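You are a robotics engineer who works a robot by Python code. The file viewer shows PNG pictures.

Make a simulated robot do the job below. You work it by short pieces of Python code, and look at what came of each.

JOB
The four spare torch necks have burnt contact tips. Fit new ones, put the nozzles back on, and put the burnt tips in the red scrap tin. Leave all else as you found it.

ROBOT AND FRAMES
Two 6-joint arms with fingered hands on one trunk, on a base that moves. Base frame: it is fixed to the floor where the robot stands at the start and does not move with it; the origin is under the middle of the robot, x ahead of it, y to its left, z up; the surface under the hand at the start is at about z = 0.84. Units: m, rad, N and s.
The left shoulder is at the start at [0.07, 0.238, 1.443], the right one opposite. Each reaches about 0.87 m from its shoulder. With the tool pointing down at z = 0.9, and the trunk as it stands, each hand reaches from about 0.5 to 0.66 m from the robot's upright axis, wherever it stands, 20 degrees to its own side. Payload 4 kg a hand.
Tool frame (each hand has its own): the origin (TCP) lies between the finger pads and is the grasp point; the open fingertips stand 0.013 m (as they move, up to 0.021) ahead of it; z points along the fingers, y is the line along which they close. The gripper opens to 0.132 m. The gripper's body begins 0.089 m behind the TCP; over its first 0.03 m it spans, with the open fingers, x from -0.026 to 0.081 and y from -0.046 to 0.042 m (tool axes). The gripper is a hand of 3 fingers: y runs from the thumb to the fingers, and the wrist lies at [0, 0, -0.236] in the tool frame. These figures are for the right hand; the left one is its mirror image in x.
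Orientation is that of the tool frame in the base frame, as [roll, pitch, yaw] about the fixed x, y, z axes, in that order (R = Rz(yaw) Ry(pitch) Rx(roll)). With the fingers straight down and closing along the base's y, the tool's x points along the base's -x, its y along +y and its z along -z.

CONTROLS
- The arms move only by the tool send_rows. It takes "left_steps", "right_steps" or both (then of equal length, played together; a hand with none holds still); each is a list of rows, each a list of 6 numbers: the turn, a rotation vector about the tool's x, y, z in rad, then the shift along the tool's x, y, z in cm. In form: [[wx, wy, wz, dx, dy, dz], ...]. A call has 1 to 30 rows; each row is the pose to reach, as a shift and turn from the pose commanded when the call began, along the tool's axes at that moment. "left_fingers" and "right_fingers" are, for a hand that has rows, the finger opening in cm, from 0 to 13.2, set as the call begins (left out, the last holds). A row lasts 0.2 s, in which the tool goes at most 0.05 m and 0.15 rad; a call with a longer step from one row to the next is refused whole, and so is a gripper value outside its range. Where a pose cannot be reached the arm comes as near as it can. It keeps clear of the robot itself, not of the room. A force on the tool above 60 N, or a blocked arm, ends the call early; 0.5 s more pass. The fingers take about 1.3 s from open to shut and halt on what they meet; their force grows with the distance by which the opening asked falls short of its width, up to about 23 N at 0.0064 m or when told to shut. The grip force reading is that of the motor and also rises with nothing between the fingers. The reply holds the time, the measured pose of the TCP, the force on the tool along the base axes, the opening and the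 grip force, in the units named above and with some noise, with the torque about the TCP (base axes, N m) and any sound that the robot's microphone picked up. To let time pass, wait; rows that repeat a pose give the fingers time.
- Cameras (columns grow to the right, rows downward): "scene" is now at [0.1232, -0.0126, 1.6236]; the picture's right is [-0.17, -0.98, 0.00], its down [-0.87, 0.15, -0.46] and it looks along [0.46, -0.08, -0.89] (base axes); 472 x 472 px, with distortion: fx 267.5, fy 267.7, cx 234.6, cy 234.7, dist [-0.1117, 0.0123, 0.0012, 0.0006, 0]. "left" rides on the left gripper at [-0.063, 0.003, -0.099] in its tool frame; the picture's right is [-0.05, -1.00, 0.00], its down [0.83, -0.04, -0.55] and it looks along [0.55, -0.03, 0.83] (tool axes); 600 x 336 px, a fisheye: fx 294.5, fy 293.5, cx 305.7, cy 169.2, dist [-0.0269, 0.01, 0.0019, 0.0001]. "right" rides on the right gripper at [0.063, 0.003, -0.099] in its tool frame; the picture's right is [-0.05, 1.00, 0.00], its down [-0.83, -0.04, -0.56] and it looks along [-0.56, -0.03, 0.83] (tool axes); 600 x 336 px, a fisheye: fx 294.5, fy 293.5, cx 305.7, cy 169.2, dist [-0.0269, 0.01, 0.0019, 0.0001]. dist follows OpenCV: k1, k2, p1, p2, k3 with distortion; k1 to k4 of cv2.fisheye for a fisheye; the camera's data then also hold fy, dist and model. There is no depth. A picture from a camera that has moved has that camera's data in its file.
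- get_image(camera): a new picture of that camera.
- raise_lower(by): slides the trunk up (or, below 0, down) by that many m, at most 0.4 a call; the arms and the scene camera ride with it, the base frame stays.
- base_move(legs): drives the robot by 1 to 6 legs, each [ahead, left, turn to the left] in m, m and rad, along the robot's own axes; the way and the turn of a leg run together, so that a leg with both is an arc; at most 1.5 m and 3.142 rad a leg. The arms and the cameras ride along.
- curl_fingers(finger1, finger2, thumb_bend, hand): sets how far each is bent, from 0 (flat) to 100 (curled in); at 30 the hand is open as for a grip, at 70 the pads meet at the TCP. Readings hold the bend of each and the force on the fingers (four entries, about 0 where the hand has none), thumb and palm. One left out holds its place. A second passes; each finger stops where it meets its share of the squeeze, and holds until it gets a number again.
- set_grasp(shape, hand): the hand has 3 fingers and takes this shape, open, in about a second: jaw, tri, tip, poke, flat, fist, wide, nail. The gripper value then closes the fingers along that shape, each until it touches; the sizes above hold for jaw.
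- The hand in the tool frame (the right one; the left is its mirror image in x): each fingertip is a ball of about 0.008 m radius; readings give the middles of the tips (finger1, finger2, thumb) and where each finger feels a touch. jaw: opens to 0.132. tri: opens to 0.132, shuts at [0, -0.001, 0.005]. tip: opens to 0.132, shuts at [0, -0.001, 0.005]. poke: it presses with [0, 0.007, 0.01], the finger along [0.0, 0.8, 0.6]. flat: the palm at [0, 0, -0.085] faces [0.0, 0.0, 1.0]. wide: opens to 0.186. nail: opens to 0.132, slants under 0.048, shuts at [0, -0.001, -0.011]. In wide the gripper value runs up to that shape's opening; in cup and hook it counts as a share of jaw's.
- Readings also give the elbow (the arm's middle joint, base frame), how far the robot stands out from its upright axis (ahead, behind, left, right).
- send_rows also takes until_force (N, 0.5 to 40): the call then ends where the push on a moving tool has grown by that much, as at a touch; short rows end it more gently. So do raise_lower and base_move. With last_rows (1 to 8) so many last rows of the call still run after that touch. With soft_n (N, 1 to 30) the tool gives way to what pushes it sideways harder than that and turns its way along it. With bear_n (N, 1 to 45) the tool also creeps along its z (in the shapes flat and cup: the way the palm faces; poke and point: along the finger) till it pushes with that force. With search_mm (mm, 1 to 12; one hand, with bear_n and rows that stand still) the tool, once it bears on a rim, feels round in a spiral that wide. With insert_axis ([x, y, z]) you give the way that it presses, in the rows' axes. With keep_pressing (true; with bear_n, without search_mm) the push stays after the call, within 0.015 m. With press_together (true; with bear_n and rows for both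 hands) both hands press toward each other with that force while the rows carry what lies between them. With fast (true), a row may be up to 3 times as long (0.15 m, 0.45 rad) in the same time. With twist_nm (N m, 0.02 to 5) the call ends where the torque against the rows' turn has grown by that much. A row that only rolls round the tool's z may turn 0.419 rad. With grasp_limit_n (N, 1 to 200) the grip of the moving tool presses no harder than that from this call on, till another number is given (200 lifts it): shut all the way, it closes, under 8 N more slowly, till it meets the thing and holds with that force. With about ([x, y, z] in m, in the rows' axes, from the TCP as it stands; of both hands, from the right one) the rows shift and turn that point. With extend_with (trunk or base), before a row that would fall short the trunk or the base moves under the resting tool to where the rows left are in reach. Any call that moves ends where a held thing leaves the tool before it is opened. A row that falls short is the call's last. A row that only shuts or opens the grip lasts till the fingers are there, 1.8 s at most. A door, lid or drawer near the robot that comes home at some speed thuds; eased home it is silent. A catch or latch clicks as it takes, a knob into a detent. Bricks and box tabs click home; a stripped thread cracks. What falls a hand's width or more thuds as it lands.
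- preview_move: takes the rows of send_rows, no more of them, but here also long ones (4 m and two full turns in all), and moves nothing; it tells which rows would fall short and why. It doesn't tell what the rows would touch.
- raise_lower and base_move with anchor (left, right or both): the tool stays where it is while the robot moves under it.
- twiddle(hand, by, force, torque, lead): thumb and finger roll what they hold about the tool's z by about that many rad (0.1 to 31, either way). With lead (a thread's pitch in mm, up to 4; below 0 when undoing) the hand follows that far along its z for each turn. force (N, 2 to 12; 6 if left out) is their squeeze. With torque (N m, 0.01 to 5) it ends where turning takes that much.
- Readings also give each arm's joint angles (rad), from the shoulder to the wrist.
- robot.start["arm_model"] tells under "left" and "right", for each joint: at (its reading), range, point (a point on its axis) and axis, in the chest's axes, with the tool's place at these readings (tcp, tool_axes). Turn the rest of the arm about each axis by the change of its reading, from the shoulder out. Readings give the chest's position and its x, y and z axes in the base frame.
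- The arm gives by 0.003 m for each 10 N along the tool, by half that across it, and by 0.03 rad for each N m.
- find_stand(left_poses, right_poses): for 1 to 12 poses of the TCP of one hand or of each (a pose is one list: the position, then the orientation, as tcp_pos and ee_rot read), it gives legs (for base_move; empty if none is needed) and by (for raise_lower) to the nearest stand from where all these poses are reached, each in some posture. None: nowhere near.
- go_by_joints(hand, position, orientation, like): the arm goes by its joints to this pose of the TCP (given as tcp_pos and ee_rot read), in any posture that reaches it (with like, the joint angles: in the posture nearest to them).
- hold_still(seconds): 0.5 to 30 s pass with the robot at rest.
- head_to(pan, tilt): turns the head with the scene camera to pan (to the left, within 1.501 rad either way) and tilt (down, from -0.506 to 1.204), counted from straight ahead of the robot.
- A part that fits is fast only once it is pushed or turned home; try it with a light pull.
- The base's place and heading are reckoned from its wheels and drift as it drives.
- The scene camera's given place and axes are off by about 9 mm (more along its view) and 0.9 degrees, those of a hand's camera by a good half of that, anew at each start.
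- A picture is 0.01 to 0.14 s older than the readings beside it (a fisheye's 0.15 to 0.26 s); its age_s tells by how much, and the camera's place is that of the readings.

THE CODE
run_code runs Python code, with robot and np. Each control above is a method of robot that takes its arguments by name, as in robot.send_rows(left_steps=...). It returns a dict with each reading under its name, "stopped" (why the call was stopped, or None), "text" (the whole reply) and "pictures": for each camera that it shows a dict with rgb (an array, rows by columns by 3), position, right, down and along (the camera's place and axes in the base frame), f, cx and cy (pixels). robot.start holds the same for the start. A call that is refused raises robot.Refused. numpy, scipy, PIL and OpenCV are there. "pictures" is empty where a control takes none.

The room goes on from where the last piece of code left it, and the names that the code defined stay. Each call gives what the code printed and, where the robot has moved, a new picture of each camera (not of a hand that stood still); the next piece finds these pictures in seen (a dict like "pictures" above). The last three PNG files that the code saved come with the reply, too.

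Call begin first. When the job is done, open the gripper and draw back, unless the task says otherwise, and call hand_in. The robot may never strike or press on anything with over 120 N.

Request:
begin()

```text
The code runs in /workdir/runs/start0.
time: 0.0
left_tcp_pos: [0.5892, 0.2031, 1.0757]
left_ee_rot: [-3.141, -0.001, 3.141]
left_ft_force: [0.4, -0.3, 0.4]
left_ft_torque: [0.0, 0.04, 0.03]
left_gripper_width: 0.1322
left_grip_force: 0.1
left_shape: jaw
left_bend: [30.0, 30.0, 30.0]
left_finger forces: [0.1, 0.0, 0.1, 0.1, 0.0, 0.0]
left_fingertips: [[-0.012, 0.0738, 0.0042], [0.0125, 0.0742, 0.005], [0.0003, -0.0754, 0.004]]
left_joint angles: [0.653, -0.084, 0.0, 1.356, -0.073, -2.007, 1.592]
left_elbow: [0.285, 0.2104, 1.2073]
right_tcp_pos: [0.417, -0.2836, 0.9867]
right_ee_rot: [-3.14, -0.001, 3.141]
right_ft_force: [-0.2, 0.2, -0.2]
right_ft_torque: [0.01, -0.02, -0.01]
right_gripper_width: 0.1318
right_grip_force: 0.0
right_shape: jaw
right_bend: [30.0, 30.0, 30.0]
right_finger forces: [0.1, 0.0, 0.1, 0.0, 0.0, 0.0]
right_fingertips: [[0.0121, 0.0737, 0.0052], [-0.0118, 0.0741, 0.0051], [0.001, -0.0743, 0.0043]]
right_joint angles: [0.042, 0.199, 0.0, 1.93, 0.215, -1.963, -1.496]
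right_elbow: [0.1119, -0.299, 1.1301]
trunk travel left (down, up): [-0.888, 0.052]
robot x, y, heading: [-0.0015, -0.003, 0.0]
stands out: [0.676, 0.235, 0.296, 0.37]
chest position: [0.0039, -0.0012, 1.4428]
chest axes: [[1.0, 0.0, -0.0026], [0.0, 1.0, 0.0003], [0.0026, -0.0003, 1.0]]
head pan, tilt: [-0.173, 1.086]
at 0 s; pictures: scene, right, left
```

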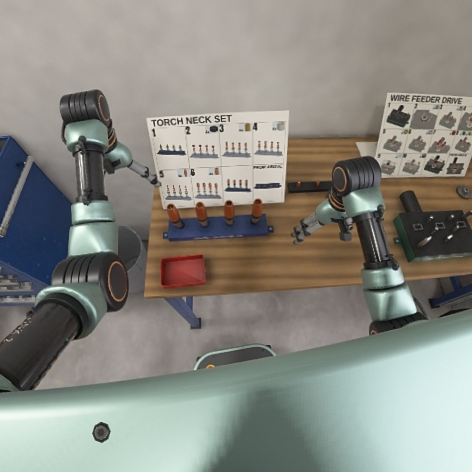

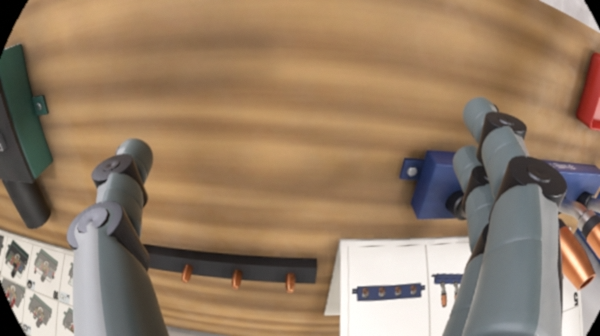

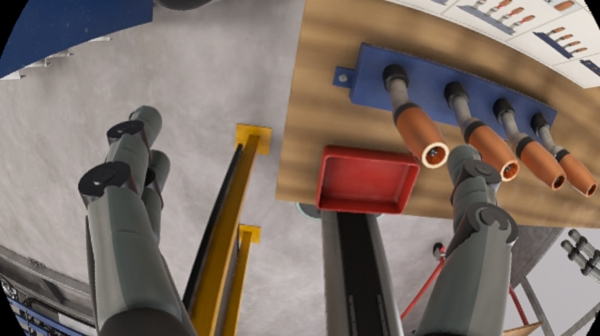

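```python
from PIL import Image
import cv2, os
print(robot.start.keys())
for k,p in robot.start['pictures'].items():
    print(k,{a:b for a,b in p.items() if a!='rgb'})
def up(p,name,box=None,s=3):
    im=Image.fromarray(p['rgb'] if isinstance(p,dict) else p)
    if box: im=im.crop(box)
    im=im.resize((int(im.width*s),int(im.height*s)),Image.BICUBIC); im.save(name)
P=robot.start['pictures']
up(P['scene'],'a.png',(130,90,350,310),5)
up(P['right'],'b.png',None,2)
up(P['left'],'c.png',None,2)
print(robot.start['arm_model'])
```

```text
dict_keys(['stopped', 'text', 'time', 'left_tcp_pos', 'left_ee_rot', 'left_ft_force', 'left_ft_torque', 'left_gripper_width', 'left_grip_force', 'left_shape', 'left_bend', 'left_finger forces', 'left_fingertips', 'left_joint angles', 'left_elbow', 'right_tcp_pos', 'right_ee_rot', 'right_ft_force', 'right_ft_torque', 'right_gripper_width', 'right_grip_force', 'right_shape', 'right_bend', 'right_finger forces', 'right_fingertips', 'right_joint angles', 'right_elbow', 'trunk travel left (down, up)', 'robot x, y, heading', 'stands out', 'chest position', 'chest axes', 'head pan, tilt', 'pictures', 'arm_model'])
scene {'position': array([ 0.1232, -0.0126,  1.6236]), 'right': array([-1.726e-01, -9.850e-01,  1.000e-04]), 'down': array([-0.8727,  0.1529, -0.4638]), 'along': array([ 0.4568, -0.0802, -0.8859]), 'f': 267.5, 'cx': 234.6, 'cy': 234.7, 'fy': 267.7, 'dist': array([-0.1117,  0.0123,  0.0012,  0.0006,  0.    ]), 'model': 'radial', 'age_s': 0.027}
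right {'position': array([ 0.3563, -0.2826,  1.0842]), 'right': array([ 5.170e-02,  9.987e-01, -1.000e-04]), 'down': array([ 0.8311, -0.0431,  0.5545]), 'along': array([ 0.5537, -0.0288, -0.8323]), 'f': 294.5, 'cx': 305.7, 'cy': 169.2, 'fy': 293.5, 'dist': array([-0.0269,  0.01  ,  0.0019,  0.0001]), 'model': 'fisheye', 'age_s': 0.21}
left {'position': array([0.6499, 0.2041, 1.174 ]), 'right': array([ 5.270e-02, -9.986e-01,  2.000e-04]), 'down': array([-0.8297, -0.0437,  0.5565]), 'along': array([-0.5557, -0.0296, -0.8309]), 'f': 294.5, 'cx': 305.7, 'cy': 169.2, 'fy': 293.5, 'dist': array([-0.0269,  0.01  ,  0.0019,  0.0001]), 'model': 'fisheye', 'age_s': 0.218}
{'left': {'at': [0.65206, -0.08378, 0.0, 1.35612, -0.07313, -2.00748, 1.59157], 'range': [[-1.15192, 2.96706], [-0.40143, 2.56563], [0.0, 0.0], [0.03491, 2.51327], [-2.86234, 2.86234], [-2.00713, 2.00713], [-3.00197, 3.00197]], 'point': [[0.0663, 0.1683, 0.0006], [0.0663, 0.2381, 0.0005], [0.1247, 0.2301, -0.0755], [0.2845, 0.2112, -0.2346], [0.3885, 0.207, -0.2186], [0.5825, 0.2032, -0.1271], [0.5827, 0.2031, -0.1821]], 'axis': [[0.0, -1.0, 0.0003], [0.7933, 0.0002, 0.6089], [0.0, 0.0, 0.0], [-0.051, -0.9965, 0.0668], [-0.9043, 0.0177, -0.4265], [-0.0199, -0.9998, 0.0007], [-0.0039, 0.0007, 1.0]], 'slides': [False, False, False, False, False, False, False], 'tcp': [0.5834, 0.203, -0.3634], 'tool_axes': [[-1.0, -0.0008, -0.0039], [-0.0008, 1.0, -0.0007], [0.0039, -0.0007, -1.0]]}, 'right': {'at': [0.04206, 0.19862, 0.0, 1.93121, 0.21502, -1.96419, -1.4954], 'range': [[-1.15192, 2.96706], [-0.40143, 2.56563], [0.0, 0.0], [0.03491, 2.51327], [-2.86234, 2.86234], [-2.00713, 2.00713], [-3.00197, 3.00197]], 'point': [[0.0663, -0.1674, 0.0007], [0.0663, -0.2372, 0.0007], [0.0705, -0.2562, -0.0935], [0.1102, -0.3005, -0.3119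], [0.2148, -0.299, -0.2997], [0.412, -0.2841, -0.2167], [0.4123, -0.2841, -0.2717]], 'axis': [[0.0, -1.0, 0.0003], [-0.999, 0.0, -0.0447], [0.0, 0.0, 0.0], [-0.0088, -0.9803, 0.1974], [0.9194, 0.0697, 0.3872], [0.0753, -0.9972, 0.0006], [0.0042, -0.0003, -1.0]], 'slides': [False, False, False, False, False, False, False], 'tcp': [0.413, -0.2842, -0.453], 'tool_axes': [[-1.0, 0.0, -0.0042], [0.0, 1.0, -0.0003], [0.0042, -0.0003, -1.0]]}}
at 0 s; pictures: a.png, b.png, c.png
```

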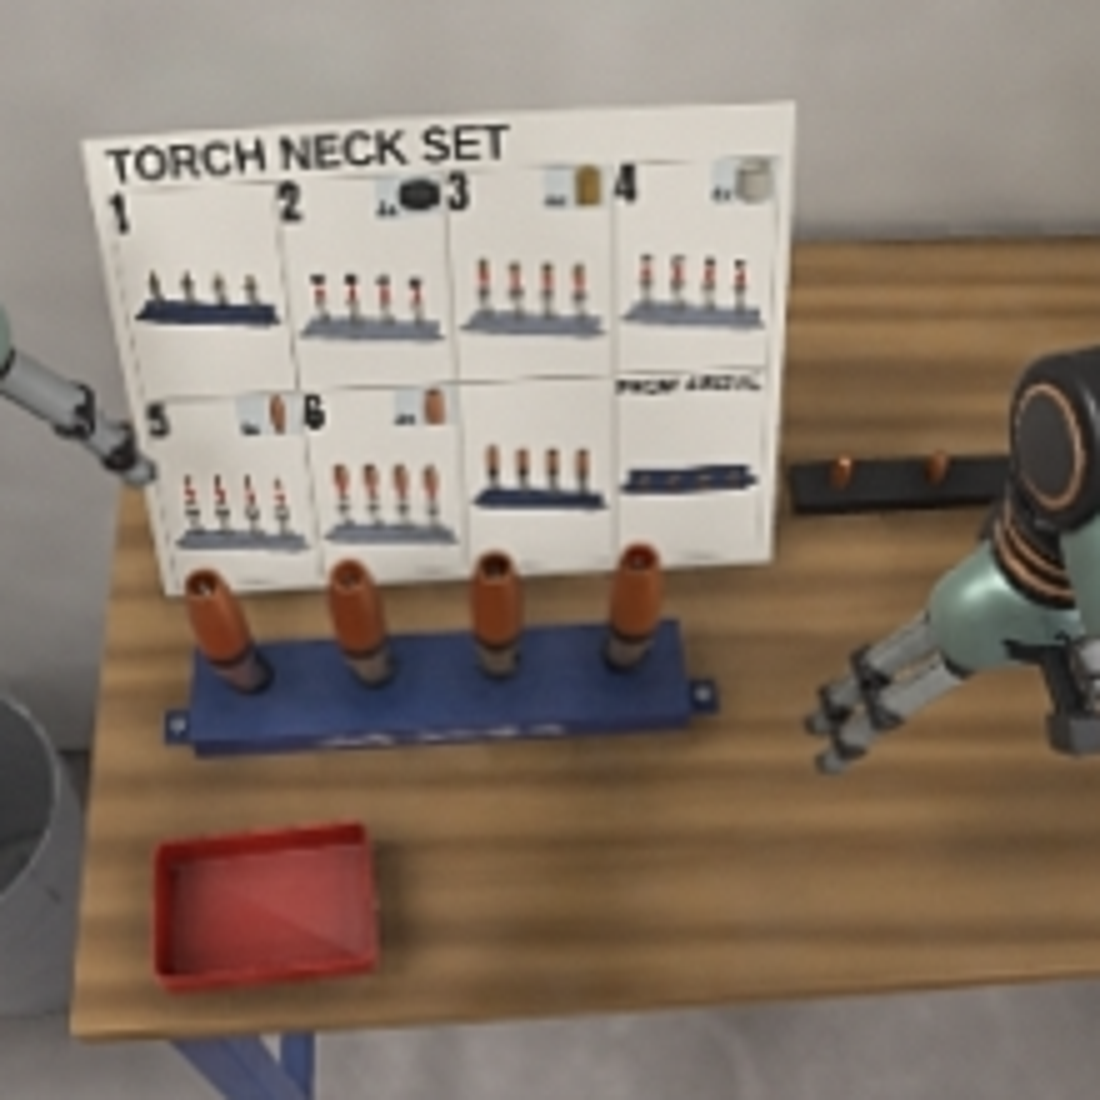

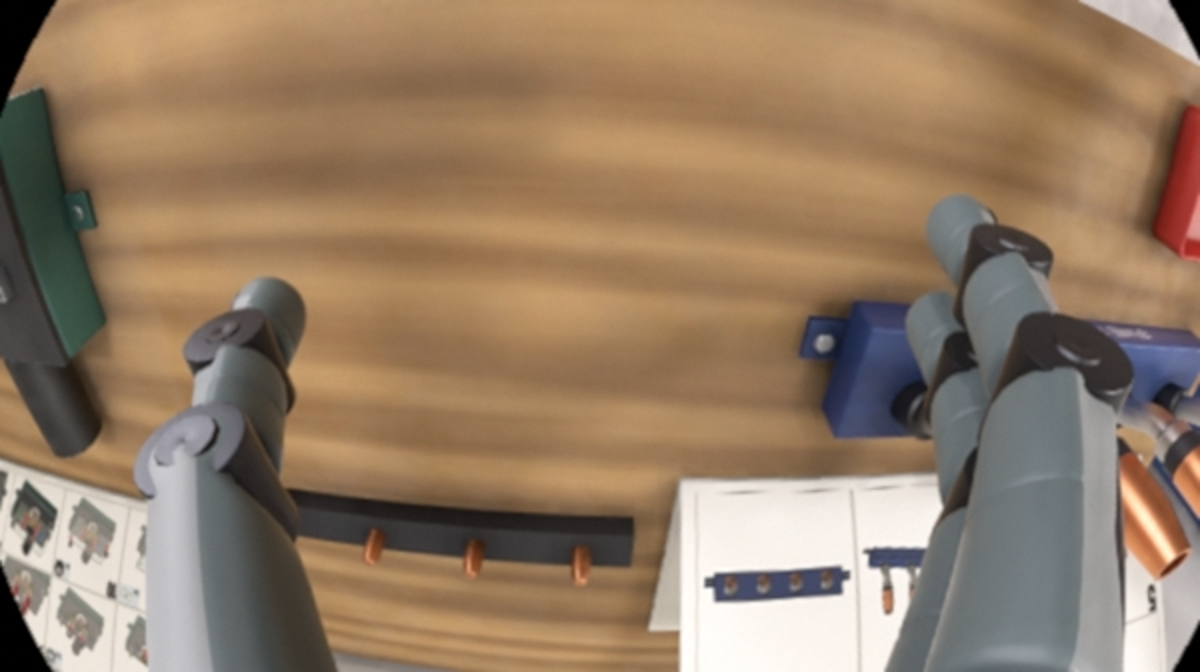

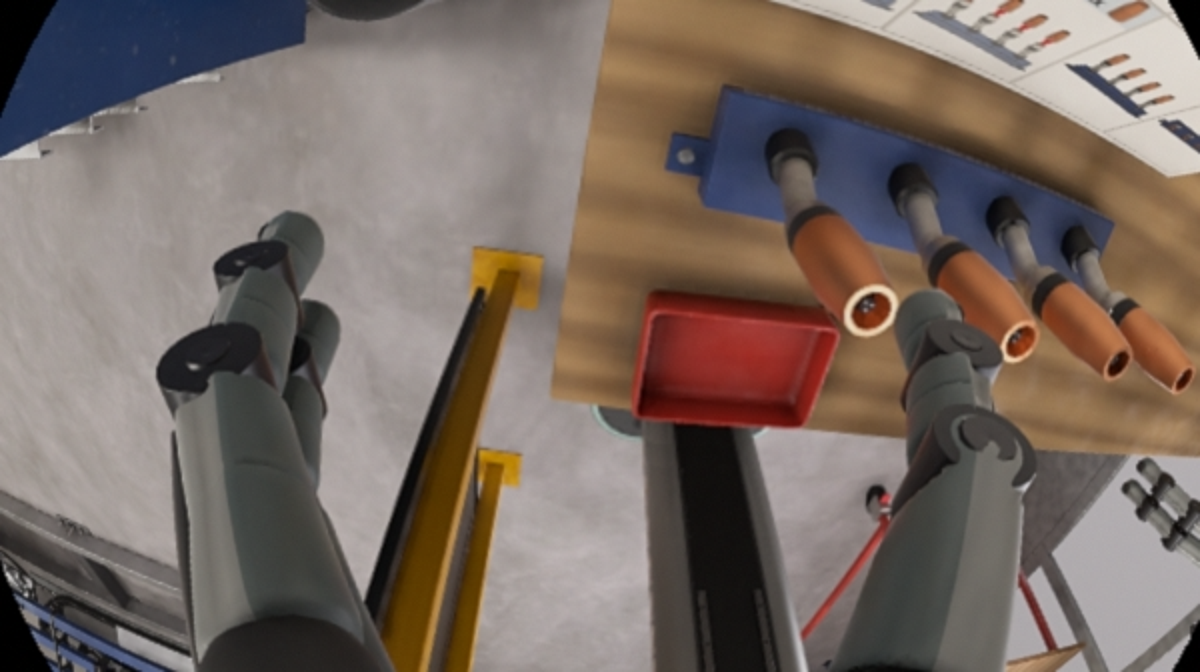

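```python
from scipy.spatial.transform import Rotation as Rot
from scipy.optimize import least_squares
np.set_printoptions(precision=4,suppress=True,linewidth=160)
def Kmat(p): return np.array([[p['f'],0,p['cx']],[0,p.get('fy',p['f']),p['cy']],[0,0,1.]])
def Rcam(p):
    R=np.array([p['right'],p['down'],p['along']]).T
    u,_,vt=np.linalg.svd(R); return u@vt
def ray(p,uv):
    uv=np.array(uv,float).reshape(-1,1,2)
    if p['model']=='fisheye':
        x=(uv[0,0,0]-p['cx'])/p['f']; y=(uv[0,0,1]-p['cy'])/p['fy']
        td=np.hypot(x,y); t=td; k=p['dist']
        for i in range(20): t=td/(1+k[0]*t**2+k[1]*t**4+k[2]*t**6+k[3]*t**8)
        d=np.array([np.sin(t)*x/max(td,1e-9),np.sin(t)*y/max(td,1e-9),np.cos(t)])
    else:
        n=cv2.undistortPointsIter(uv,Kmat(p),p['dist'],None,None,(3,50,1e-9))[0,0]
        d=np.array([n[0],n[1],1.]); d/=np.linalg.norm(d)
    return np.array(p['position']),Rcam(p)@d
def proj(p,X):
    X=np.atleast_2d(np.array(X,float)); c=(X-p['position'])@Rcam(p)
    if p['model']=='fisheye':
        r=np.hypot(c[:,0],c[:,1]); t=np.arctan2(r,c[:,2]); k=p['dist']
        td=t*(1+k[0]*t**2+k[1]*t**4+k[2]*t**6+k[3]*t**8)
        o=np.stack([p['cx']+p['f']*td*c[:,0]/np.maximum(r,1e-12),p['cy']+p['fy']*td*c[:,1]/np.maximum(r,1e-12)],1)
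    else:
        o=cv2.projectPoints(c,np.zeros(3),np.zeros(3),Kmat(p),p['dist'])[0][:,0]
    return o if len(o)>1 else o[0]
def onz(p,uv,z):
    o,d=ray(p,uv); return o+d*(z-o[2])/d[2]
def tri(obs):
    A=np.zeros((3,3));b=np.zeros(3)
    for p,uv in obs:
        o,d=ray(p,uv); M=np.eye(3)-np.outer(d,d); A+=M; b+=M@o
    X=np.linalg.solve(A,b)
    return X,[np.round(proj(p,X)-np.array(uv),1).tolist() for p,uv in obs]
S=lambda u,v:(130+u/5-.5,90+v/5-.5)
L=lambda u,v:(u/2-.5,v/2-.5)
for s,l in [((205,586),(870,310)),((349,574),(1019,343)),((494,566),(1117,364)),((641,556),(1184,379))]:
    print('mouth',tri([(P['scene'],S(*s)),(P['left'],L(*l))]))
for s,l in [((250,675),(791,150)),((372,668),(912,184)),((498,660),(1005,214)),((625,650),(1078,243))]:
    print('base',tri([(P['scene'],S(*s)),(P['left'],L(*l))]))
print(tri([(P['scene'],S(178,724)),(P['left'],L(686,156))]))
print(tri([(P['scene'],S(704,694)),(P['right'],L(824,343))]))
print('tips',tri([(P['scene'],S(843,460)),(P['right'],L(582,580))]),tri([(P['scene'],S(940,455)),(P['right'],L(472,573))]))
for uv in [(165,595),(772,560)]: print('card',onz(P['scene'],S(*uv),.84))
for uv in [(155,845),(362,825),(378,965),(158,985)]: print('tin',onz(P['scene'],S(*uv),.865))
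print(onz(P['scene'],S(72,1035),.84),onz(P['scene'],S(1090,978),.84))
```

```text
mouth (array([0.5562, 0.0984, 1.0032]), [[-2.0, 1.7], [9.3, -2.7]])
mouth (array([0.5467, 0.0175, 1.0046]), [[-1.7, 2.3], [8.2, -2.3]])
mouth (array([ 0.5373, -0.0637,  1.0046]), [[-1.3, 2.4], [6.4, -1.6]])
mouth (array([ 0.5288, -0.1459,  1.0053]), [[-1.1, 2.6], [5.5, -1.3]])
base (array([0.5778, 0.0958, 0.8669]), [[-1.6, 1.3], [5.6, -1.8]])
base (array([0.5682, 0.0153, 0.867 ]), [[-1.3, 1.4], [4.7, -1.6]])
base (array([ 0.5596, -0.0667,  0.865 ]), [[-1.3, 1.8], [4.7, -1.6]])
base (array([ 0.5503, -0.1495,  0.8665]), [[-1.3, 2.2], [4.8, -1.5]])
(array([0.5624, 0.1501, 0.8461]), [[-2.0, 1.1], [6.1, -1.7]])
(array([ 0.507 , -0.1953,  0.8758]), [[-0.1, 1.4], [-0.9, 4.8]])
tips (array([ 0.6618, -0.3235,  0.8933]), [[-2.0, 1.6], [-5.7, 4.2]]) (array([ 0.6618, -0.3946,  0.8875]), [[-2.5, 1.1], [-6.8, 2.7]])
card [0.6737 0.1487 0.84  ]
card [ 0.6283 -0.2792  0.84  ]
tin [0.4723 0.1584 0.865 ]
tin [0.4639 0.0301 0.865 ]
tin [0.3732 0.0316 0.865 ]
tin [0.3826 0.1613 0.865 ]
[0.3684 0.2208 0.84  ] [ 0.2954 -0.3953  0.84  ]
at 0 s; pictures: none, as the robot has not moved
```

```python
st={'r':robot.start}
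def E2R(e): return Rot.from_euler('xyz',e).as_matrix()
def R2E(R): return Rot.from_matrix(R).as_euler('xyz')
def meas(h,r=None):
    r=r or st['r']; return np.array(r[h+'_tcp_pos'],float),E2R(r[h+'_ee_rot'])
cmd={h:meas(h) for h in ('left','right')}
def sync(h): cmd[h]=meas(h)
def upd(r):
    st['r']={**st['r'],**r}; return r
def show(h,r=None):
    r=r or st['r']
    print(f"t={r['time']:.1f} {h} pos",np.array(r[h+'_tcp_pos']),'rot',np.array(r[h+'_ee_rot']),'F',r[h+'_ft_force'],'T',r[h+'_ft_torque'],'w',r[h+'_gripper_width'],'gf',r[h+'_grip_force'],'ff',r[h+'_finger forces'],'stop',r['stopped'])
def rows_to(h,pos,R,step=0.03,astep=0.12,nmin=1,frm=None):
    p0,R0=frm or cmd[h]
    d=R0.T@(np.array(pos)-p0); w=Rot.from_matrix(R0.T@R).as_rotvec()
    n=int(max(nmin,np.ceil(np.linalg.norm(d)/step),np.ceil(np.linalg.norm(w)/astep)))
    return [list(w*i/n)+list(d*100*i/n) for i in range(1,n+1)]
def move(h,pos=None,R=None,step=0.03,astep=0.12,fingers=None,hold=0,quiet=False,**kw):
    pos=cmd[h][0].copy() if pos is None else np.array(pos,float)
    R=cmd[h][1].copy() if R is None else R
    while True:
        rows=rows_to(h,pos,R,step,astep)
        last=len(rows)+hold<=30
        if last: rows=rows+[rows[-1]]*hold
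        else: rows=rows[:min(30,len(rows)-1)]
        a={h+'_steps':[[float(x) for x in q] for q in rows]}
        if fingers is not None: a[h+'_fingers']=float(fingers)
        r=upd(robot.send_rows(**a,**kw))
        p0,R0=cmd[h]; q=np.array(rows[-1])
        cmd[h]=(p0+R0@q[3:]/100,R0@Rot.from_rotvec(q[:3]).as_matrix())
        pm,Rm=meas(h)
        err=np.linalg.norm(pm-cmd[h][0]); ea=np.linalg.norm(Rot.from_matrix(Rm.T@cmd[h][1]).as_rotvec())
        if r['stopped'] or 'bear_n' in kw or 'soft_n' in kw or err>0.006 or ea>0.04:
            if not r['stopped'] and 'bear_n' not in kw: print('!! off by',err,ea,r['text'][:300])
            sync(h); break
        if last: break
    if not quiet: show(h)
    return r
def prev(h,pos,R):
    p0,R0=cmd[h]
    rows=rows_to(h,pos,R,0.05,0.15)[:30]
    r=robot.preview_move(**{h+'_steps':[[float(x) for x in q] for q in rows]}); return r['text']
shots=[]
def snap(c):
    r=upd(robot.get_image(camera=c)); p=r['pictures'][c]
    if c!='scene': p['tool']=meas(c); p['tips']=np.array(st['r'][c+'_fingertips'])
    p['cam']=c; shots.append(p); p['id']=len(shots)-1
    return p
R0=np.diag([-1.,1,-1])
def Ry(a): return Rot.from_euler('y',a).as_matrix()
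def Rz(a): return Rot.from_euler('z',a).as_matrix()
def Rx(a): return Rot.from_euler('x',a).as_matrix()
move('right',[0.43,-0.30,1.08],R0)
print(prev('right',[0.50,-0.33,1.03],R0))
r=move('right',[0.52,-0.38,1.03],R0)
print(r['text'])
p=snap('right'); up(p,'a.png',None,2)
```

```text
!! off by 0.07379708666336361 0.004591647830103854 time: 1.6
left_tcp_pos: [0.5894, 0.2029, 1.0758]
left_ee_rot: [-3.141, -0.001, 3.141]
left_ft_force: [0.0, 0.1, 0.4]
left_ft_torque: [-0.07, 0.01, -0.02]
left_gripper_width: 0.1322
left_grip_force: 0.1
left_shape: jaw
left_bend: [30.0, 30.0, 30.0]
left_finger forces: [0.0, 0.0, 0.0, 0.0, 0.0, 0.0]
l
t=1.6 right pos [ 0.4211 -0.2902  1.0074] rot [-3.14   0.004  3.14 ] F [-1.0, 0.6, 0.2] T [0.02, -0.01, -0.01] w 0.1318 gf 0.1 ff [0.0, 0.0, 0.0, 0.1, 0.1, 0.1] stop None
every row is in reach
right fingertips at the last pose, as now bent (base frame): [[0.487, -0.255, 1.026], [0.511, -0.255, 1.027], [0.499, -0.404, 1.027]]
t=3.7 right pos [ 0.519  -0.3799  1.0324] rot [ 3.137  0.003 -3.139] F [0.3, 1.2, -0.1] T [0.02, -0.03, 0.0] w 0.1318 gf 0.1 ff [0.0, 0.0, 0.0, 0.0, 0.1, 0.0] stop None
time: 3.7
left_tcp_pos: [0.5893, 0.202, 1.0749]
left_ee_rot: [-3.141, -0.001, 3.141]
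left_ft_force: [-0.6, -0.7, 0.1]
left_ft_torque: [-0.01, 0.02, 0.02]
left_gripper_width: 0.1322
left_grip_force: 0.0
left_shape: jaw
left_bend: [30.0, 30.0, 30.0]
left_finger forces: [0.0, 0.0, 0.1, 0.0, 0.0, 0.0]
left_fingertips: [[-0.012, 0.0738, 0.0042], [0.0125, 0.0742, 0.005], [0.0003, -0.0754, 0.004]]
left_joint angles: [0.653, -0.084, 0.0, 1.356, -0.073, -2.009, 1.592]
left_elbow: [0.285, 0.2104, 1.2073]
right_tcp_pos: [0.519, -0.3799, 1.0324]
right_ee_rot: [3.137, 0.003, -3.139]
right_ft_force: [0.3, 1.2, -0.1]
right_ft_torque: [0.02, -0.03, 0.0]
right_gripper_width: 0.1318
right_grip_force: 0.1
right_shape: jaw
right_bend: [30.0, 30.0, 30.0]
right_finger forces: [0.0, 0.0, 0.0, 0.0, 0.1, 0.0]
right_fingertips: [[0.0121, 0.0737, 0.0052], [-0.0118, 0.0741, 0.0051], [0.001, -0.0743, 0.0043]]
right_joint angles: [0.398, 0.405, 0.0, 1.539, 0.401, -1.934, -1.585]
right_elbow: [0.2145, -0.368, 1.1833]
right joints allow a turn about the tool's z of: [4.538, -1.396]
trunk travel left (down, up): [-0.888, 0.052]
robot x, y, heading: [-0.0015, -0.003, 0.0]
stands out: [0.677, 0.235, 0.296, 0.465]
chest position: [0.0045, -0.0015, 1.4422]
chest axes: [[1.0, 0.0, -0.0032], [0.0, 1.0, 0.0007], [0.0032, -0.0007, 1.0]]
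head pan, tilt: [-0.173, 1.086]
at 4 s; pictures: scene, right, a.png
```

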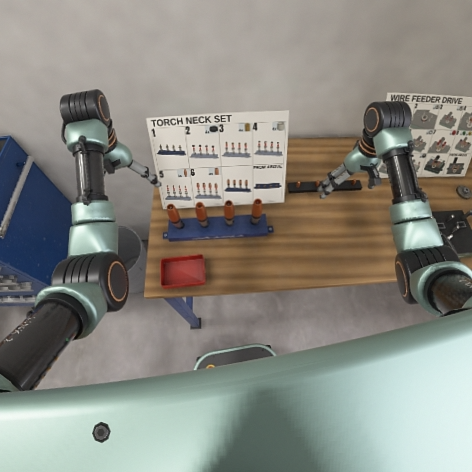

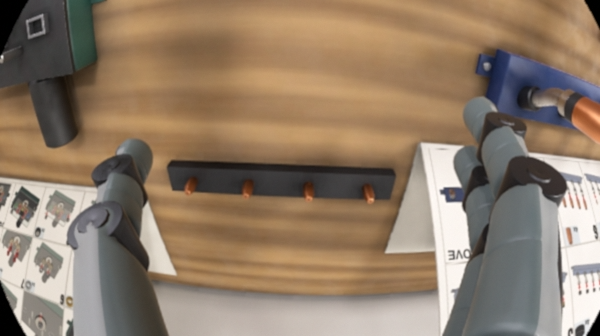

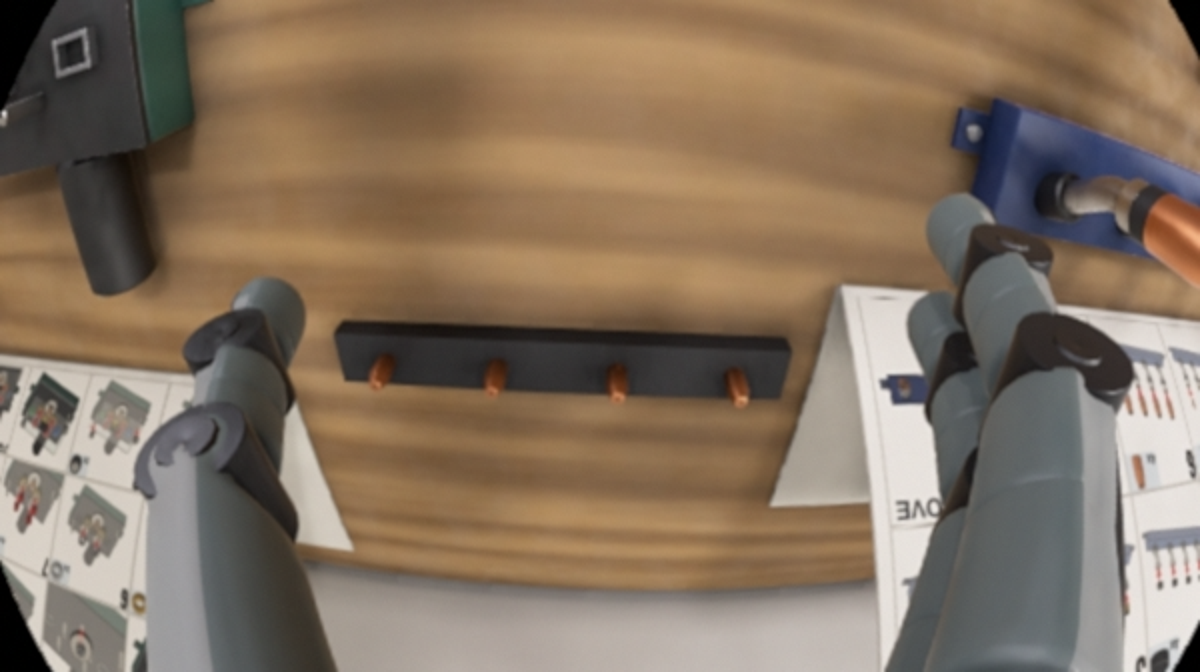

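```python
move('right',[0.45,-0.33,1.06],Ry(-0.45)@R0)
move('right',[0.44,-0.07,1.08],Ry(-0.6)@R0)
p=snap('right'); 
def upr(p,name,box=None,s=2):
    im=Image.fromarray(p['rgb'])
    if box: im=im.crop(box)
    im=im.resize((int(im.width*s),int(im.height*s)),Image.BICUBIC).rotate(180); im.save(name)
upr(p,'a.png',None,2.5)
```

```text
t=5.1 right pos [ 0.4489 -0.3288  1.0616] rot [3.132 0.455 3.134] F [-0.6, -0.1, -0.1] T [-0.02, 0.01, 0.0] w 0.1318 gf 0.0 ff [0.0, 0.0, 0.0, 0.0, 0.0, 0.0] stop None
!! off by 0.14565596451913662 0.08523180372928633 time: 6.6
left_tcp_pos: [0.5891, 0.2022, 1.0749]
left_ee_rot: [-3.141, -0.001, 3.141]
left_ft_force: [0.5, -0.2, 1.1]
left_ft_torque: [0.01, -0.01, 0.02]
left_gripper_width: 0.1322
left_grip_force: 0.1
left_shape: jaw
left_bend: [30.0, 30.0, 30.0]
left_finger forces: [0.0, 0.0, 0.0, 0.0, 0.0, 0.0]
l
t=6.6 right pos [ 0.4439 -0.2154  1.0723] rot [ 3.138  0.515 -3.138] F [0.2, -0.2, -0.3] T [0.02, 0.02, -0.02] w 0.1318 gf 0.1 ff [0.1, 0.1, 0.0, 0.1, 0.0, 0.2] stop None
at 7 s; pictures: scene, right, a.png
```

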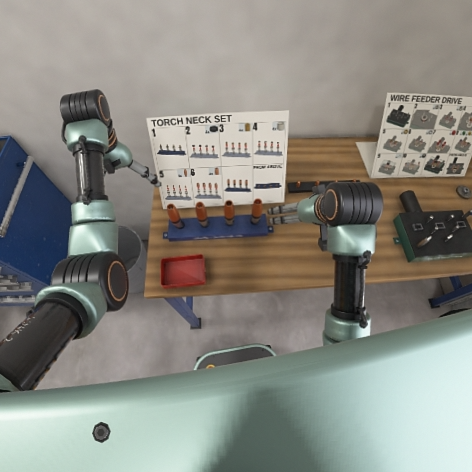

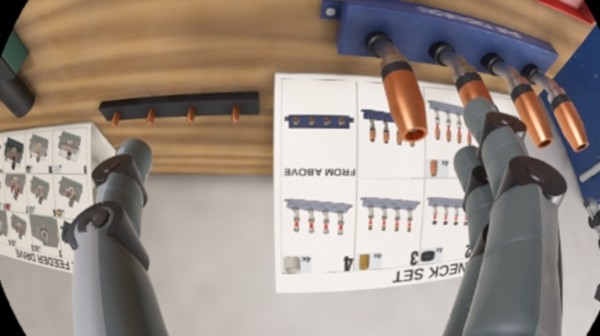

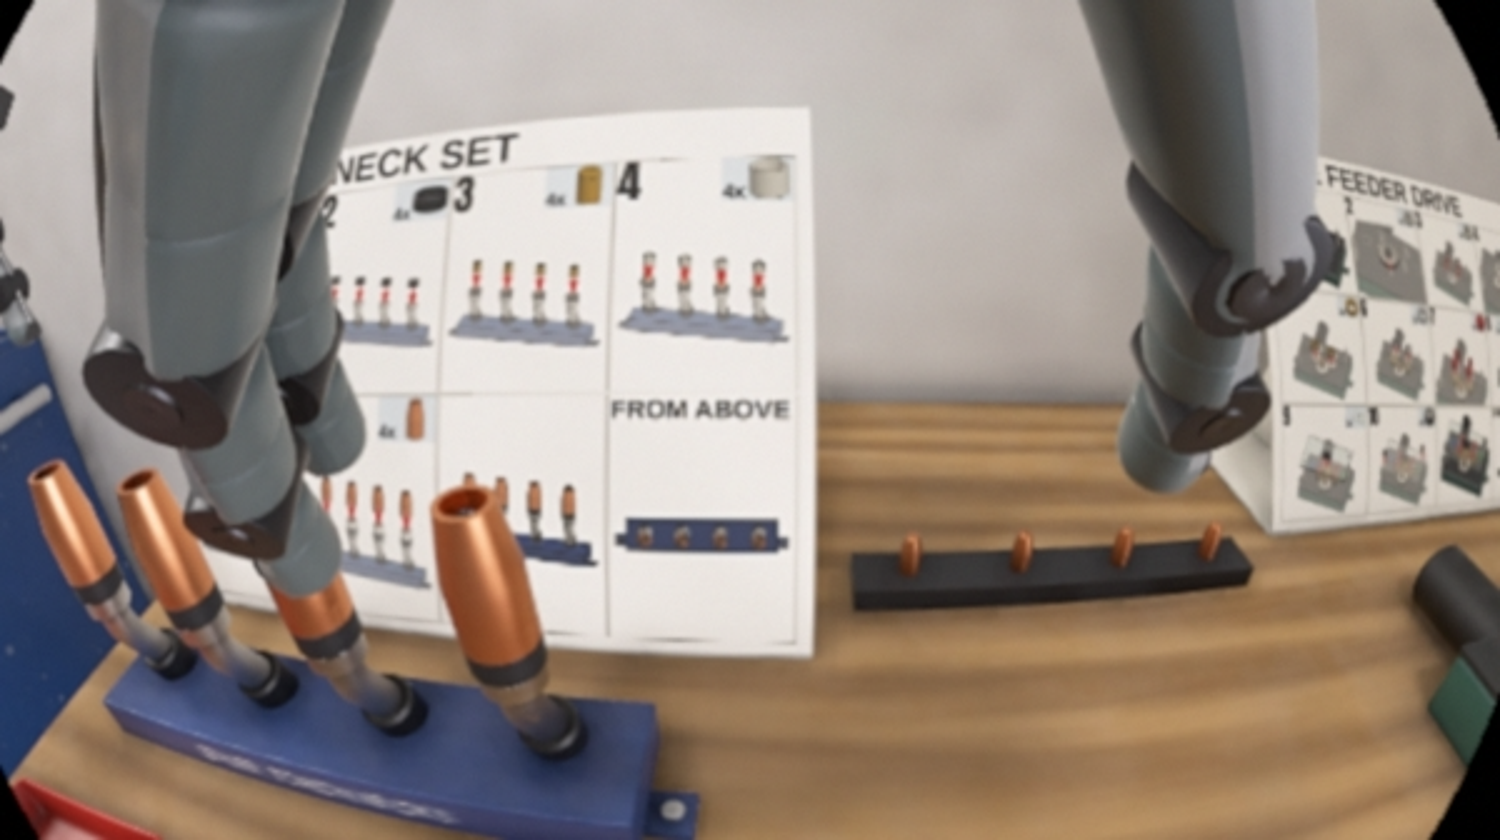

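```python
print(r['text'][-10:]); print(st['r']['right_joint angles'],st['r']['right_elbow'])
print(prev('right',[0.44,-0.07,1.08],Ry(-0.6)@R0))
for y,x in [(-0.146,0.529),(-0.064,0.537),(0.018,.547),(0.098,.556)]:
    R=Ry(-0.2)@R0
    print(y,robot.find_stand(right_poses=[[x,y,0.98]+list(R2E(R)),[x-0.02,y,1.07]+list(R2E(R))])['text'][:400])
```

```text
73, 1.086]
[-0.166, -0.171, 0.0, 2.342, -0.129, -1.649, -1.693] [0.044, -0.1858, 1.1249]
right hand would fall short: row 1, 2, 3 (row 1: the arm would meet the robot's body; short by 0.048 m and 0.035 rad; no clear posture reaches the last pose from here; it does with the base 0.0 m ahead and 0.2 to the left; with extend_with the robot looks for a place from which the rows are in reach)
right fingertips at the last pose, as now bent (base frame): [[0.435, 0.002, 1.068], [0.455, 0.002, 1.082], [0.444, -0.147, 1.076]]
-0.146 legs: [[0.0, 0.075, 0.0]]
by: 0.0
-0.064 legs: [[-0.075, 0.0, 0.0], [0.0, 0.0, 0.262]]
by: 0.0
0.018 legs: [[-0.075, 0.0, 0.0], [0.0, 0.0, 0.524]]
by: 0.0
0.098 legs: [[0.0, 0.0, 1.047]]
by: 0.0
at 7 s; pictures: scene
```

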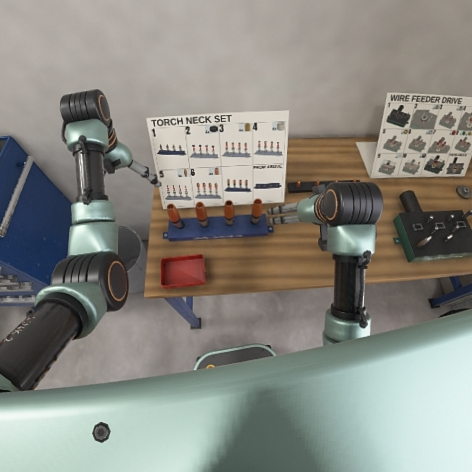

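```python
upd(robot.head_to(pan=0.9,tilt=1.1)); p=snap('scene'); up(p,'a.png',None,2)
upd(robot.head_to(pan=1.5,tilt=0.9)); p=snap('scene'); up(p,'b.png',None,2)
upd(robot.head_to(pan=-0.7,tilt=1.0)); p=snap('scene'); up(p,'c.png',None,2)
upd(robot.head_to(pan=-0.173,tilt=1.086))
```

```text
at 14 s; pictures: scene, a.png, b.png, c.png
```

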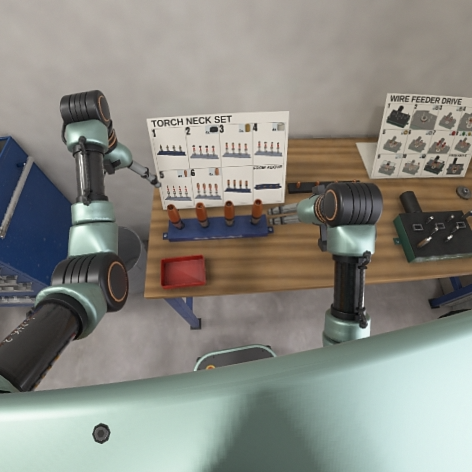

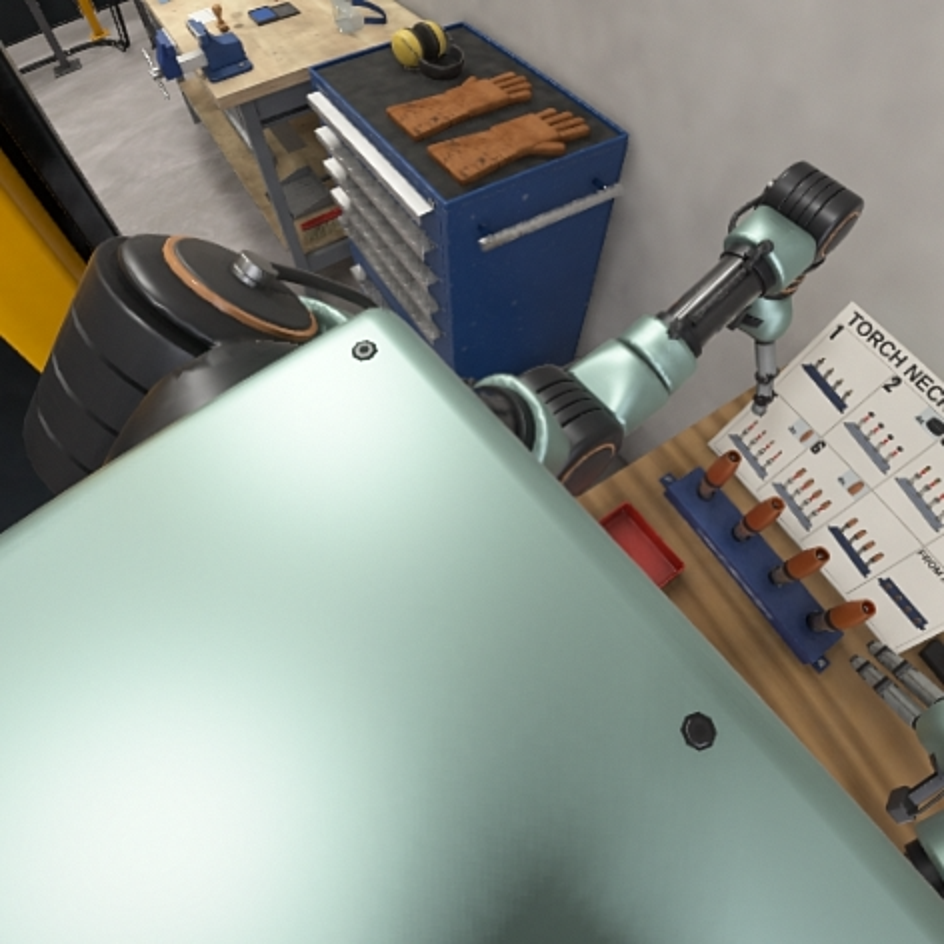

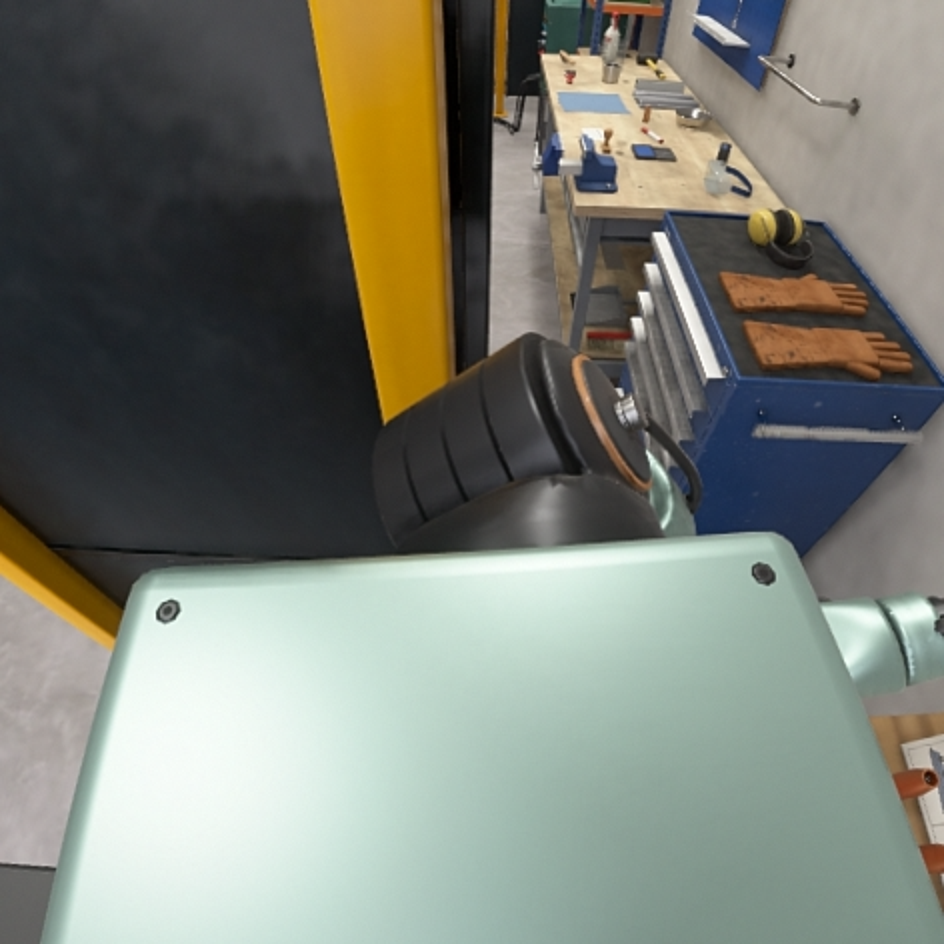

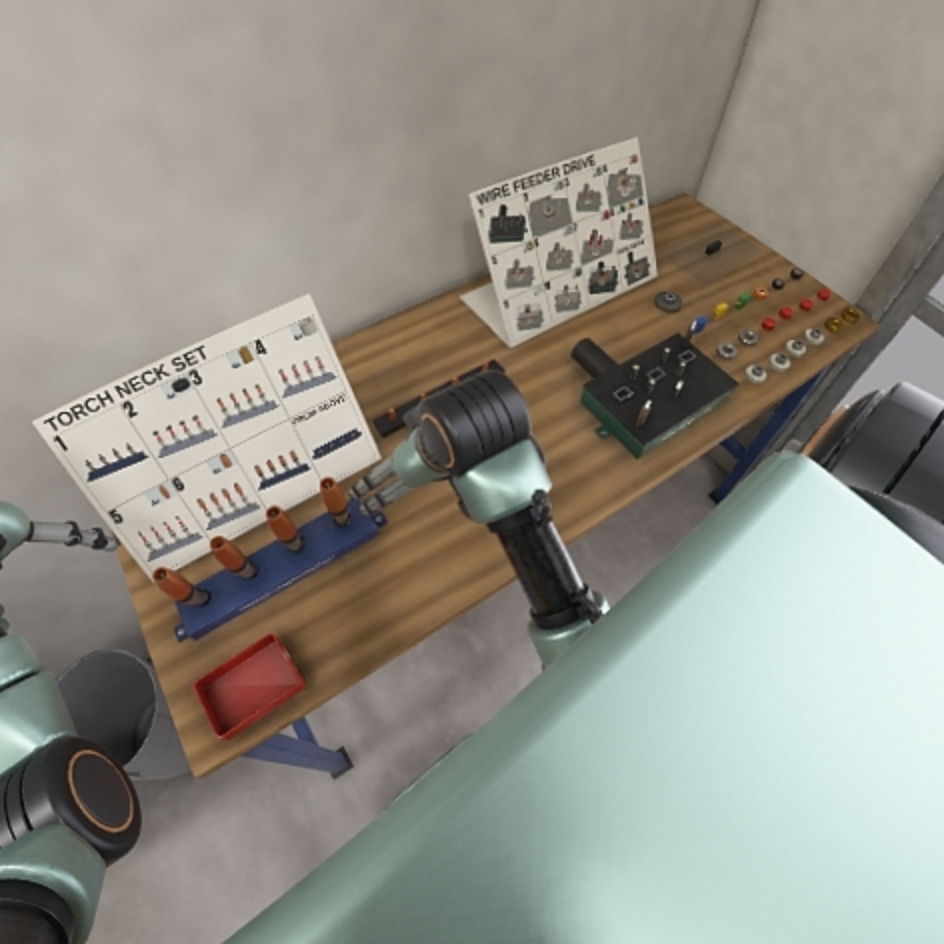

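```python
print('post1',onz(P['left'],L(508,278),0.0),'post2',onz(P['left'],L(500,467),0.0))
pa,pb=shots[-3],shots[-2]
print('cab corner',tri([(pa,L(445,205)),(pb,L(728,380))]),tri([(pa,L(628,133)),(pb,L(943,388))]))
for z in (1.0,1.2,1.4): print(onz(pb,L(400,250),z),onz(pb,L(370,100),z))
print('bin',onz(shots[-1],L(105,715),0.35))
AM=robot.start['arm_model']
def fk(h,q):
    m=AM[h]; R=np.eye(3); t=np.zeros(3); pts=[]
    for i in range(7):
        a=np.array(m['axis'][i]); p=np.array(m['point'][i]); pts.append(R@p+t)
        if np.linalg.norm(a)<.5: continue
        Ri=Rot.from_rotvec(a/np.linalg.norm(a)*(q[i]-m['at'][i])).as_matrix()
        t=t+R@(p-Ri@p); R=R@Ri
    return R@np.array(m['tcp'])+t,R@np.array(m['tool_axes']).T,pts
def ik(h,pos,R,base=(0,0,0),dz=0,q0=None):
    Rb=Rz(base[2]); c=np.array([base[0],base[1],1.4425+dz])+Rb@np.array([0.0055,0.0015,0])
    pl=Rb.T@(np.array(pos)-c); Rl=Rb.T@R
    q0=np.array(q0 if q0 is not None else AM[h]['at'])
    def f(x):
        q=np.insert(x,2,0); p,Rr,_=fk(h,q)
        return np.r_[p-pl,0.2*Rot.from_matrix(Rr.T@Rl).as_rotvec()]
    s=least_squares(f,np.delete(q0,2)); q=np.insert(s.x,2,0)
    return q,np.linalg.norm(s.fun),fk(h,q)[2][3]
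print(ik('right',*meas('right')), st['r']['right_joint angles'])
Rn=Rz(-0.118)@Ry(-0.25)@R0
for by in (0,0.1,0.15,0.2,0.25):
  for y,x in [(-0.146,0.529),(0.098,.556)]:
    print(by,y,ik('right',[x,y,1.0],Rn,(0,by,0)))
```

```text
post1 [0.0206 0.4084 0.    ] post2 [-0.6004  0.4654  0.    ]
cab corner (array([0.8111, 1.0649, 0.7197]), [[-0.3, 0.8], [0.6, -0.5]]) (array([1.4194, 0.9819, 0.7483]), [[-0.5, 0.8], [0.9, -0.5]])
[-0.0201  1.2575  1.    ] [-0.1619  2.475   1.    ]
[0.005  0.8895 1.2   ] [-0.0924  1.7254  1.2   ]
[0.03   0.5215 1.4   ] [-0.0229  0.9758  1.4   ]
bin [0.7689 0.5145 0.35  ]
(array([-0.1625, -0.1583,  0.    ,  2.3343, -0.1183, -1.6533, -1.6829]), np.float64(7.6183785991376e-12), array([ 0.0454, -0.1867, -0.3166])) [-0.164, -0.173, 0.0, 2.34, -0.129, -1.649, -1.693]
0 -0.146 (array([ 0.2047, -0.32  ,  0.    ,  1.7069, -0.35  , -1.6577, -1.5018]), np.float64(3.816716182479724e-08), array([ 0.1582, -0.1364, -0.2909]))
0 0.098 (array([ 0.4741, -0.7233,  0.    ,  1.0058, -0.7455, -1.3803, -1.081 ]), np.float64(3.5657065245471693e-10), array([ 0.2031, -0.025 , -0.1991]))
0.1 -0.146 (array([ 0.2078,  0.0113,  0.    ,  1.7526, -0.0178, -1.7148, -1.4585]), np.float64(9.439931295108395e-13), array([ 0.1625, -0.2409, -0.3065]))
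0.1 0.098 (array([ 0.3354, -0.6114,  0.    ,  1.3483, -0.6403, -1.4818, -1.3262]), np.float64(1.0127505653198066e-13), array([ 0.1816, -0.0532, -0.2371]))
0.15 -0.146 (array([ 0.2066,  0.1803,  0.    ,  1.7388,  0.1525, -1.6978, -1.4298]), np.float64(6.001040672828038e-14), array([ 0.1611, -0.2947, -0.3016]))
0.15 0.098 (array([ 0.3083, -0.5184,  0.    ,  1.461 , -0.5465, -1.5395, -1.4011]), np.float64(2.7640336209874506e-09), array([ 0.1799, -0.0784, -0.2553]))
0.2 -0.146 (array([ 0.2044,  0.3404,  0.    ,  1.7003,  0.3123, -1.6528, -1.4154]), np.float64(4.690932487100656e-11), array([ 0.1577, -0.3443, -0.2889]))
0.2 0.098 (array([ 0.2953, -0.4032,  0.    ,  1.5449, -0.4317, -1.5969, -1.447 ]), np.float64(1.9694230233328158e-11), array([ 0.1814, -0.1115, -0.2724]))
0.25 -0.146 (array([ 0.2041,  0.484 ,  0.    ,  1.6371,  0.4547, -1.5888, -1.426 ]), np.float64(1.0887742089183158e-08), array([ 0.1538, -0.3864, -0.2708]))
0.25 0.098 (array([ 0.2902, -0.2697,  0.    ,  1.6026, -0.2992, -1.6457, -1.467 ]), np.float64(4.2542961315502e-14), array([ 0.1841, -0.1518, -0.2865]))
at 14 s; pictures: none, as the robot has not moved
```

```python
def prev1(h,pos,R):
    p0,R0_=cmd[h]
    d=R0_.T@(np.array(pos)-p0); w=Rot.from_matrix(R0_.T@R).as_rotvec()
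    return robot.preview_move(**{h+'_steps':[[float(x) for x in list(w)+list(d*100)]]})
import time
t0=time.time()
for x in (0.45,0.5,0.55,0.6,0.65):
    for y in (-0.21,-0.18,-0.15,-0.12,-0.09):
        R=Rz(-0.6)@Ry(-0.25)@R0
        q,e,el=ik('right',[x,y,1.02],R)
        print(x,y,q[[0,1,3,5]],round(e,3),prev1('right',[x,y,1.02],R)['text'][:110].split('\n')[0])
print(time.time()-t0)
print('leg',onz(P['scene'],(195,322),0),'base',onz(P['scene'],(235,346),0.25),onz(P['scene'],(195,362),0.25),onz(P['scene'],(275,352),0.25))
```

```text
0.45 -0.21 [ 0.0156 -0.2857  2.0262 -1.7984] 0.0 right hand would fall short: row 1 (row 1: the arm would meet the robot's body; short by 0.053 m and 0.663 rad
0.45 -0.18 [ 0.0033 -0.4251  2.0037 -1.7382] 0.0 right hand would fall short: row 1 (row 1: the arm would meet the robot's body; short by 0.063 m and 0.663 rad
0.45 -0.15 [-0.0129 -0.557   1.9724 -1.6658] 0.0 right hand would fall short: row 1 (row 1: the arm would meet the robot's body; short by 0.084 m and 0.663 rad
0.45 -0.12 [-0.0321 -0.679   1.9323 -1.5871] 0.0 right hand would fall short: row 1 (row 1: the arm would meet the robot's body; short by 0.109 m and 0.663 rad
0.45 -0.09 [-0.0526 -0.7892  1.8835 -1.5078] 0.0 right hand would fall short: row 1 (row 1: the arm would meet the robot's body; short by 0.136 m and 0.663 rad
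0.5 -0.21 [ 0.1681 -0.2258  1.8492 -1.7939] 0.0 right hand would fall short: row 1 (row 1: the arm would meet the robot's body; short by 0.077 m and 0.663 rad
0.5 -0.18 [ 0.1635 -0.3359  1.8274 -1.7574] 0.0 right hand would fall short: row 1 (row 1: the arm would meet the robot's body; short by 0.085 m and 0.663 rad
0.5 -0.15 [ 0.1579 -0.4399  1.7968 -1.713 ] 0.0 right hand would fall short: row 1 (row 1: the arm would meet the robot's body; short by 0.101 m and 0.663 rad
0.5 -0.12 [ 0.1523 -0.536   1.7575 -1.6643] 0.0 right hand would fall short: row 1 (row 1: the arm would meet the robot's body; short by 0.122 m and 0.663 rad
0.5 -0.09 [ 0.1482 -0.6226  1.7093 -1.6147] 0.0 right hand would fall short: row 1 (row 1: the arm would meet the robot's body; short by 0.147 m and 0.663 rad
0.55 -0.21 [ 0.3183 -0.1817  1.6504 -1.7583] 0.0 right hand would fall short: row 1 (row 1: the arm would meet the robot's body; short by 0.119 m and 0.663 rad
0.55 -0.18 [ 0.3188 -0.2706  1.6285 -1.7364] 0.0 right hand would fall short: row 1 (row 1: the arm would meet the robot's body; short by 0.124 m and 0.663 rad
0.55 -0.15 [ 0.3204 -0.3548  1.5977 -1.7087] 0.0 right hand would fall short: row 1 (row 1: the arm would meet the robot's body; short by 0.136 m and 0.663 rad
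0.55 -0.12 [ 0.3239 -0.433   1.5577 -1.6775] 0.0 right hand would fall short: row 1 (row 1: the arm would meet the robot's body; short by 0.152 m and 0.663 rad
0.55 -0.09 [ 0.3303 -0.5042  1.5083 -1.6448] 0.0 right hand would fall short: row 1 (row 1: the arm would meet the robot's body; short by 0.173 m and 0.663 rad
0.6 -0.21 [ 0.4739 -0.1486  1.4213 -1.6936] 0.0 right hand would fall short: row 1 (row 1: the arm would meet the robot's body; short by 0.164 m and 0.646 rad
0.6 -0.18 [ 0.4786 -0.2215  1.3982 -1.6801] 0.0 right hand would fall short: row 1 (row 1: the arm would meet the robot's body; short by 0.169 m and 0.663 rad
0.6 -0.15 [ 0.486  -0.2909  1.3654 -1.662 ] 0.0 right hand would fall short: row 1 (row 1: the arm would meet the robot's body; short by 0.178 m and 0.663 rad
0.6 -0.12 [ 0.4968 -0.3558  1.3225 -1.6403] 0.0 right hand would fall short: row 1 (row 1: the arm would meet the robot's body; short by 0.191 m and 0.663 rad
0.6 -0.09 [ 0.5121 -0.4154  1.2687 -1.6163] 0.0 right hand would fall short: row 1 (row 1: the arm would meet the robot's body; short by 0.207 m and 0.663 rad
0.65 -0.21 [ 0.6473 -0.123   1.1419 -1.594 ] 0.0 right hand would fall short: row 1 (row 1: the arm would meet the robot's body; short by 0.211 m and 0.646 rad
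0.65 -0.18 [ 0.6565 -0.1836  1.1151 -1.5843] 0.0 right hand would fall short: row 1 (row 1: the arm would meet the robot's body; short by 0.216 m and 0.663 rad
0.65 -0.15 [ 0.6702 -0.2415  1.0764 -1.5699] 0.0 right hand would fall short: row 1 (row 1: the arm would meet the robot's body; short by 0.223 m and 0.663 rad
0.65 -0.12 [ 0.6898 -0.296   1.0246 -1.5509] 0.0 right hand would fall short: row 1 (row 1: the arm would meet the robot's body; short by 0.234 m and 0.663 rad
0.65 -0.09 [ 0.7167 -0.3464  0.9578 -1.5273] 0.0 right hand would fall short: row 1 (row 1: the arm would meet the robot's body; short by 0.247 m and 0.663 rad
7.678084850311279
leg [0.4267 0.1722 0.    ] base [ 0.2337 -0.034   0.25  ] [0.1932 0.1659 0.25  ] [ 0.1721 -0.2183  0.25  ]
at 14 s; pictures: scene
```

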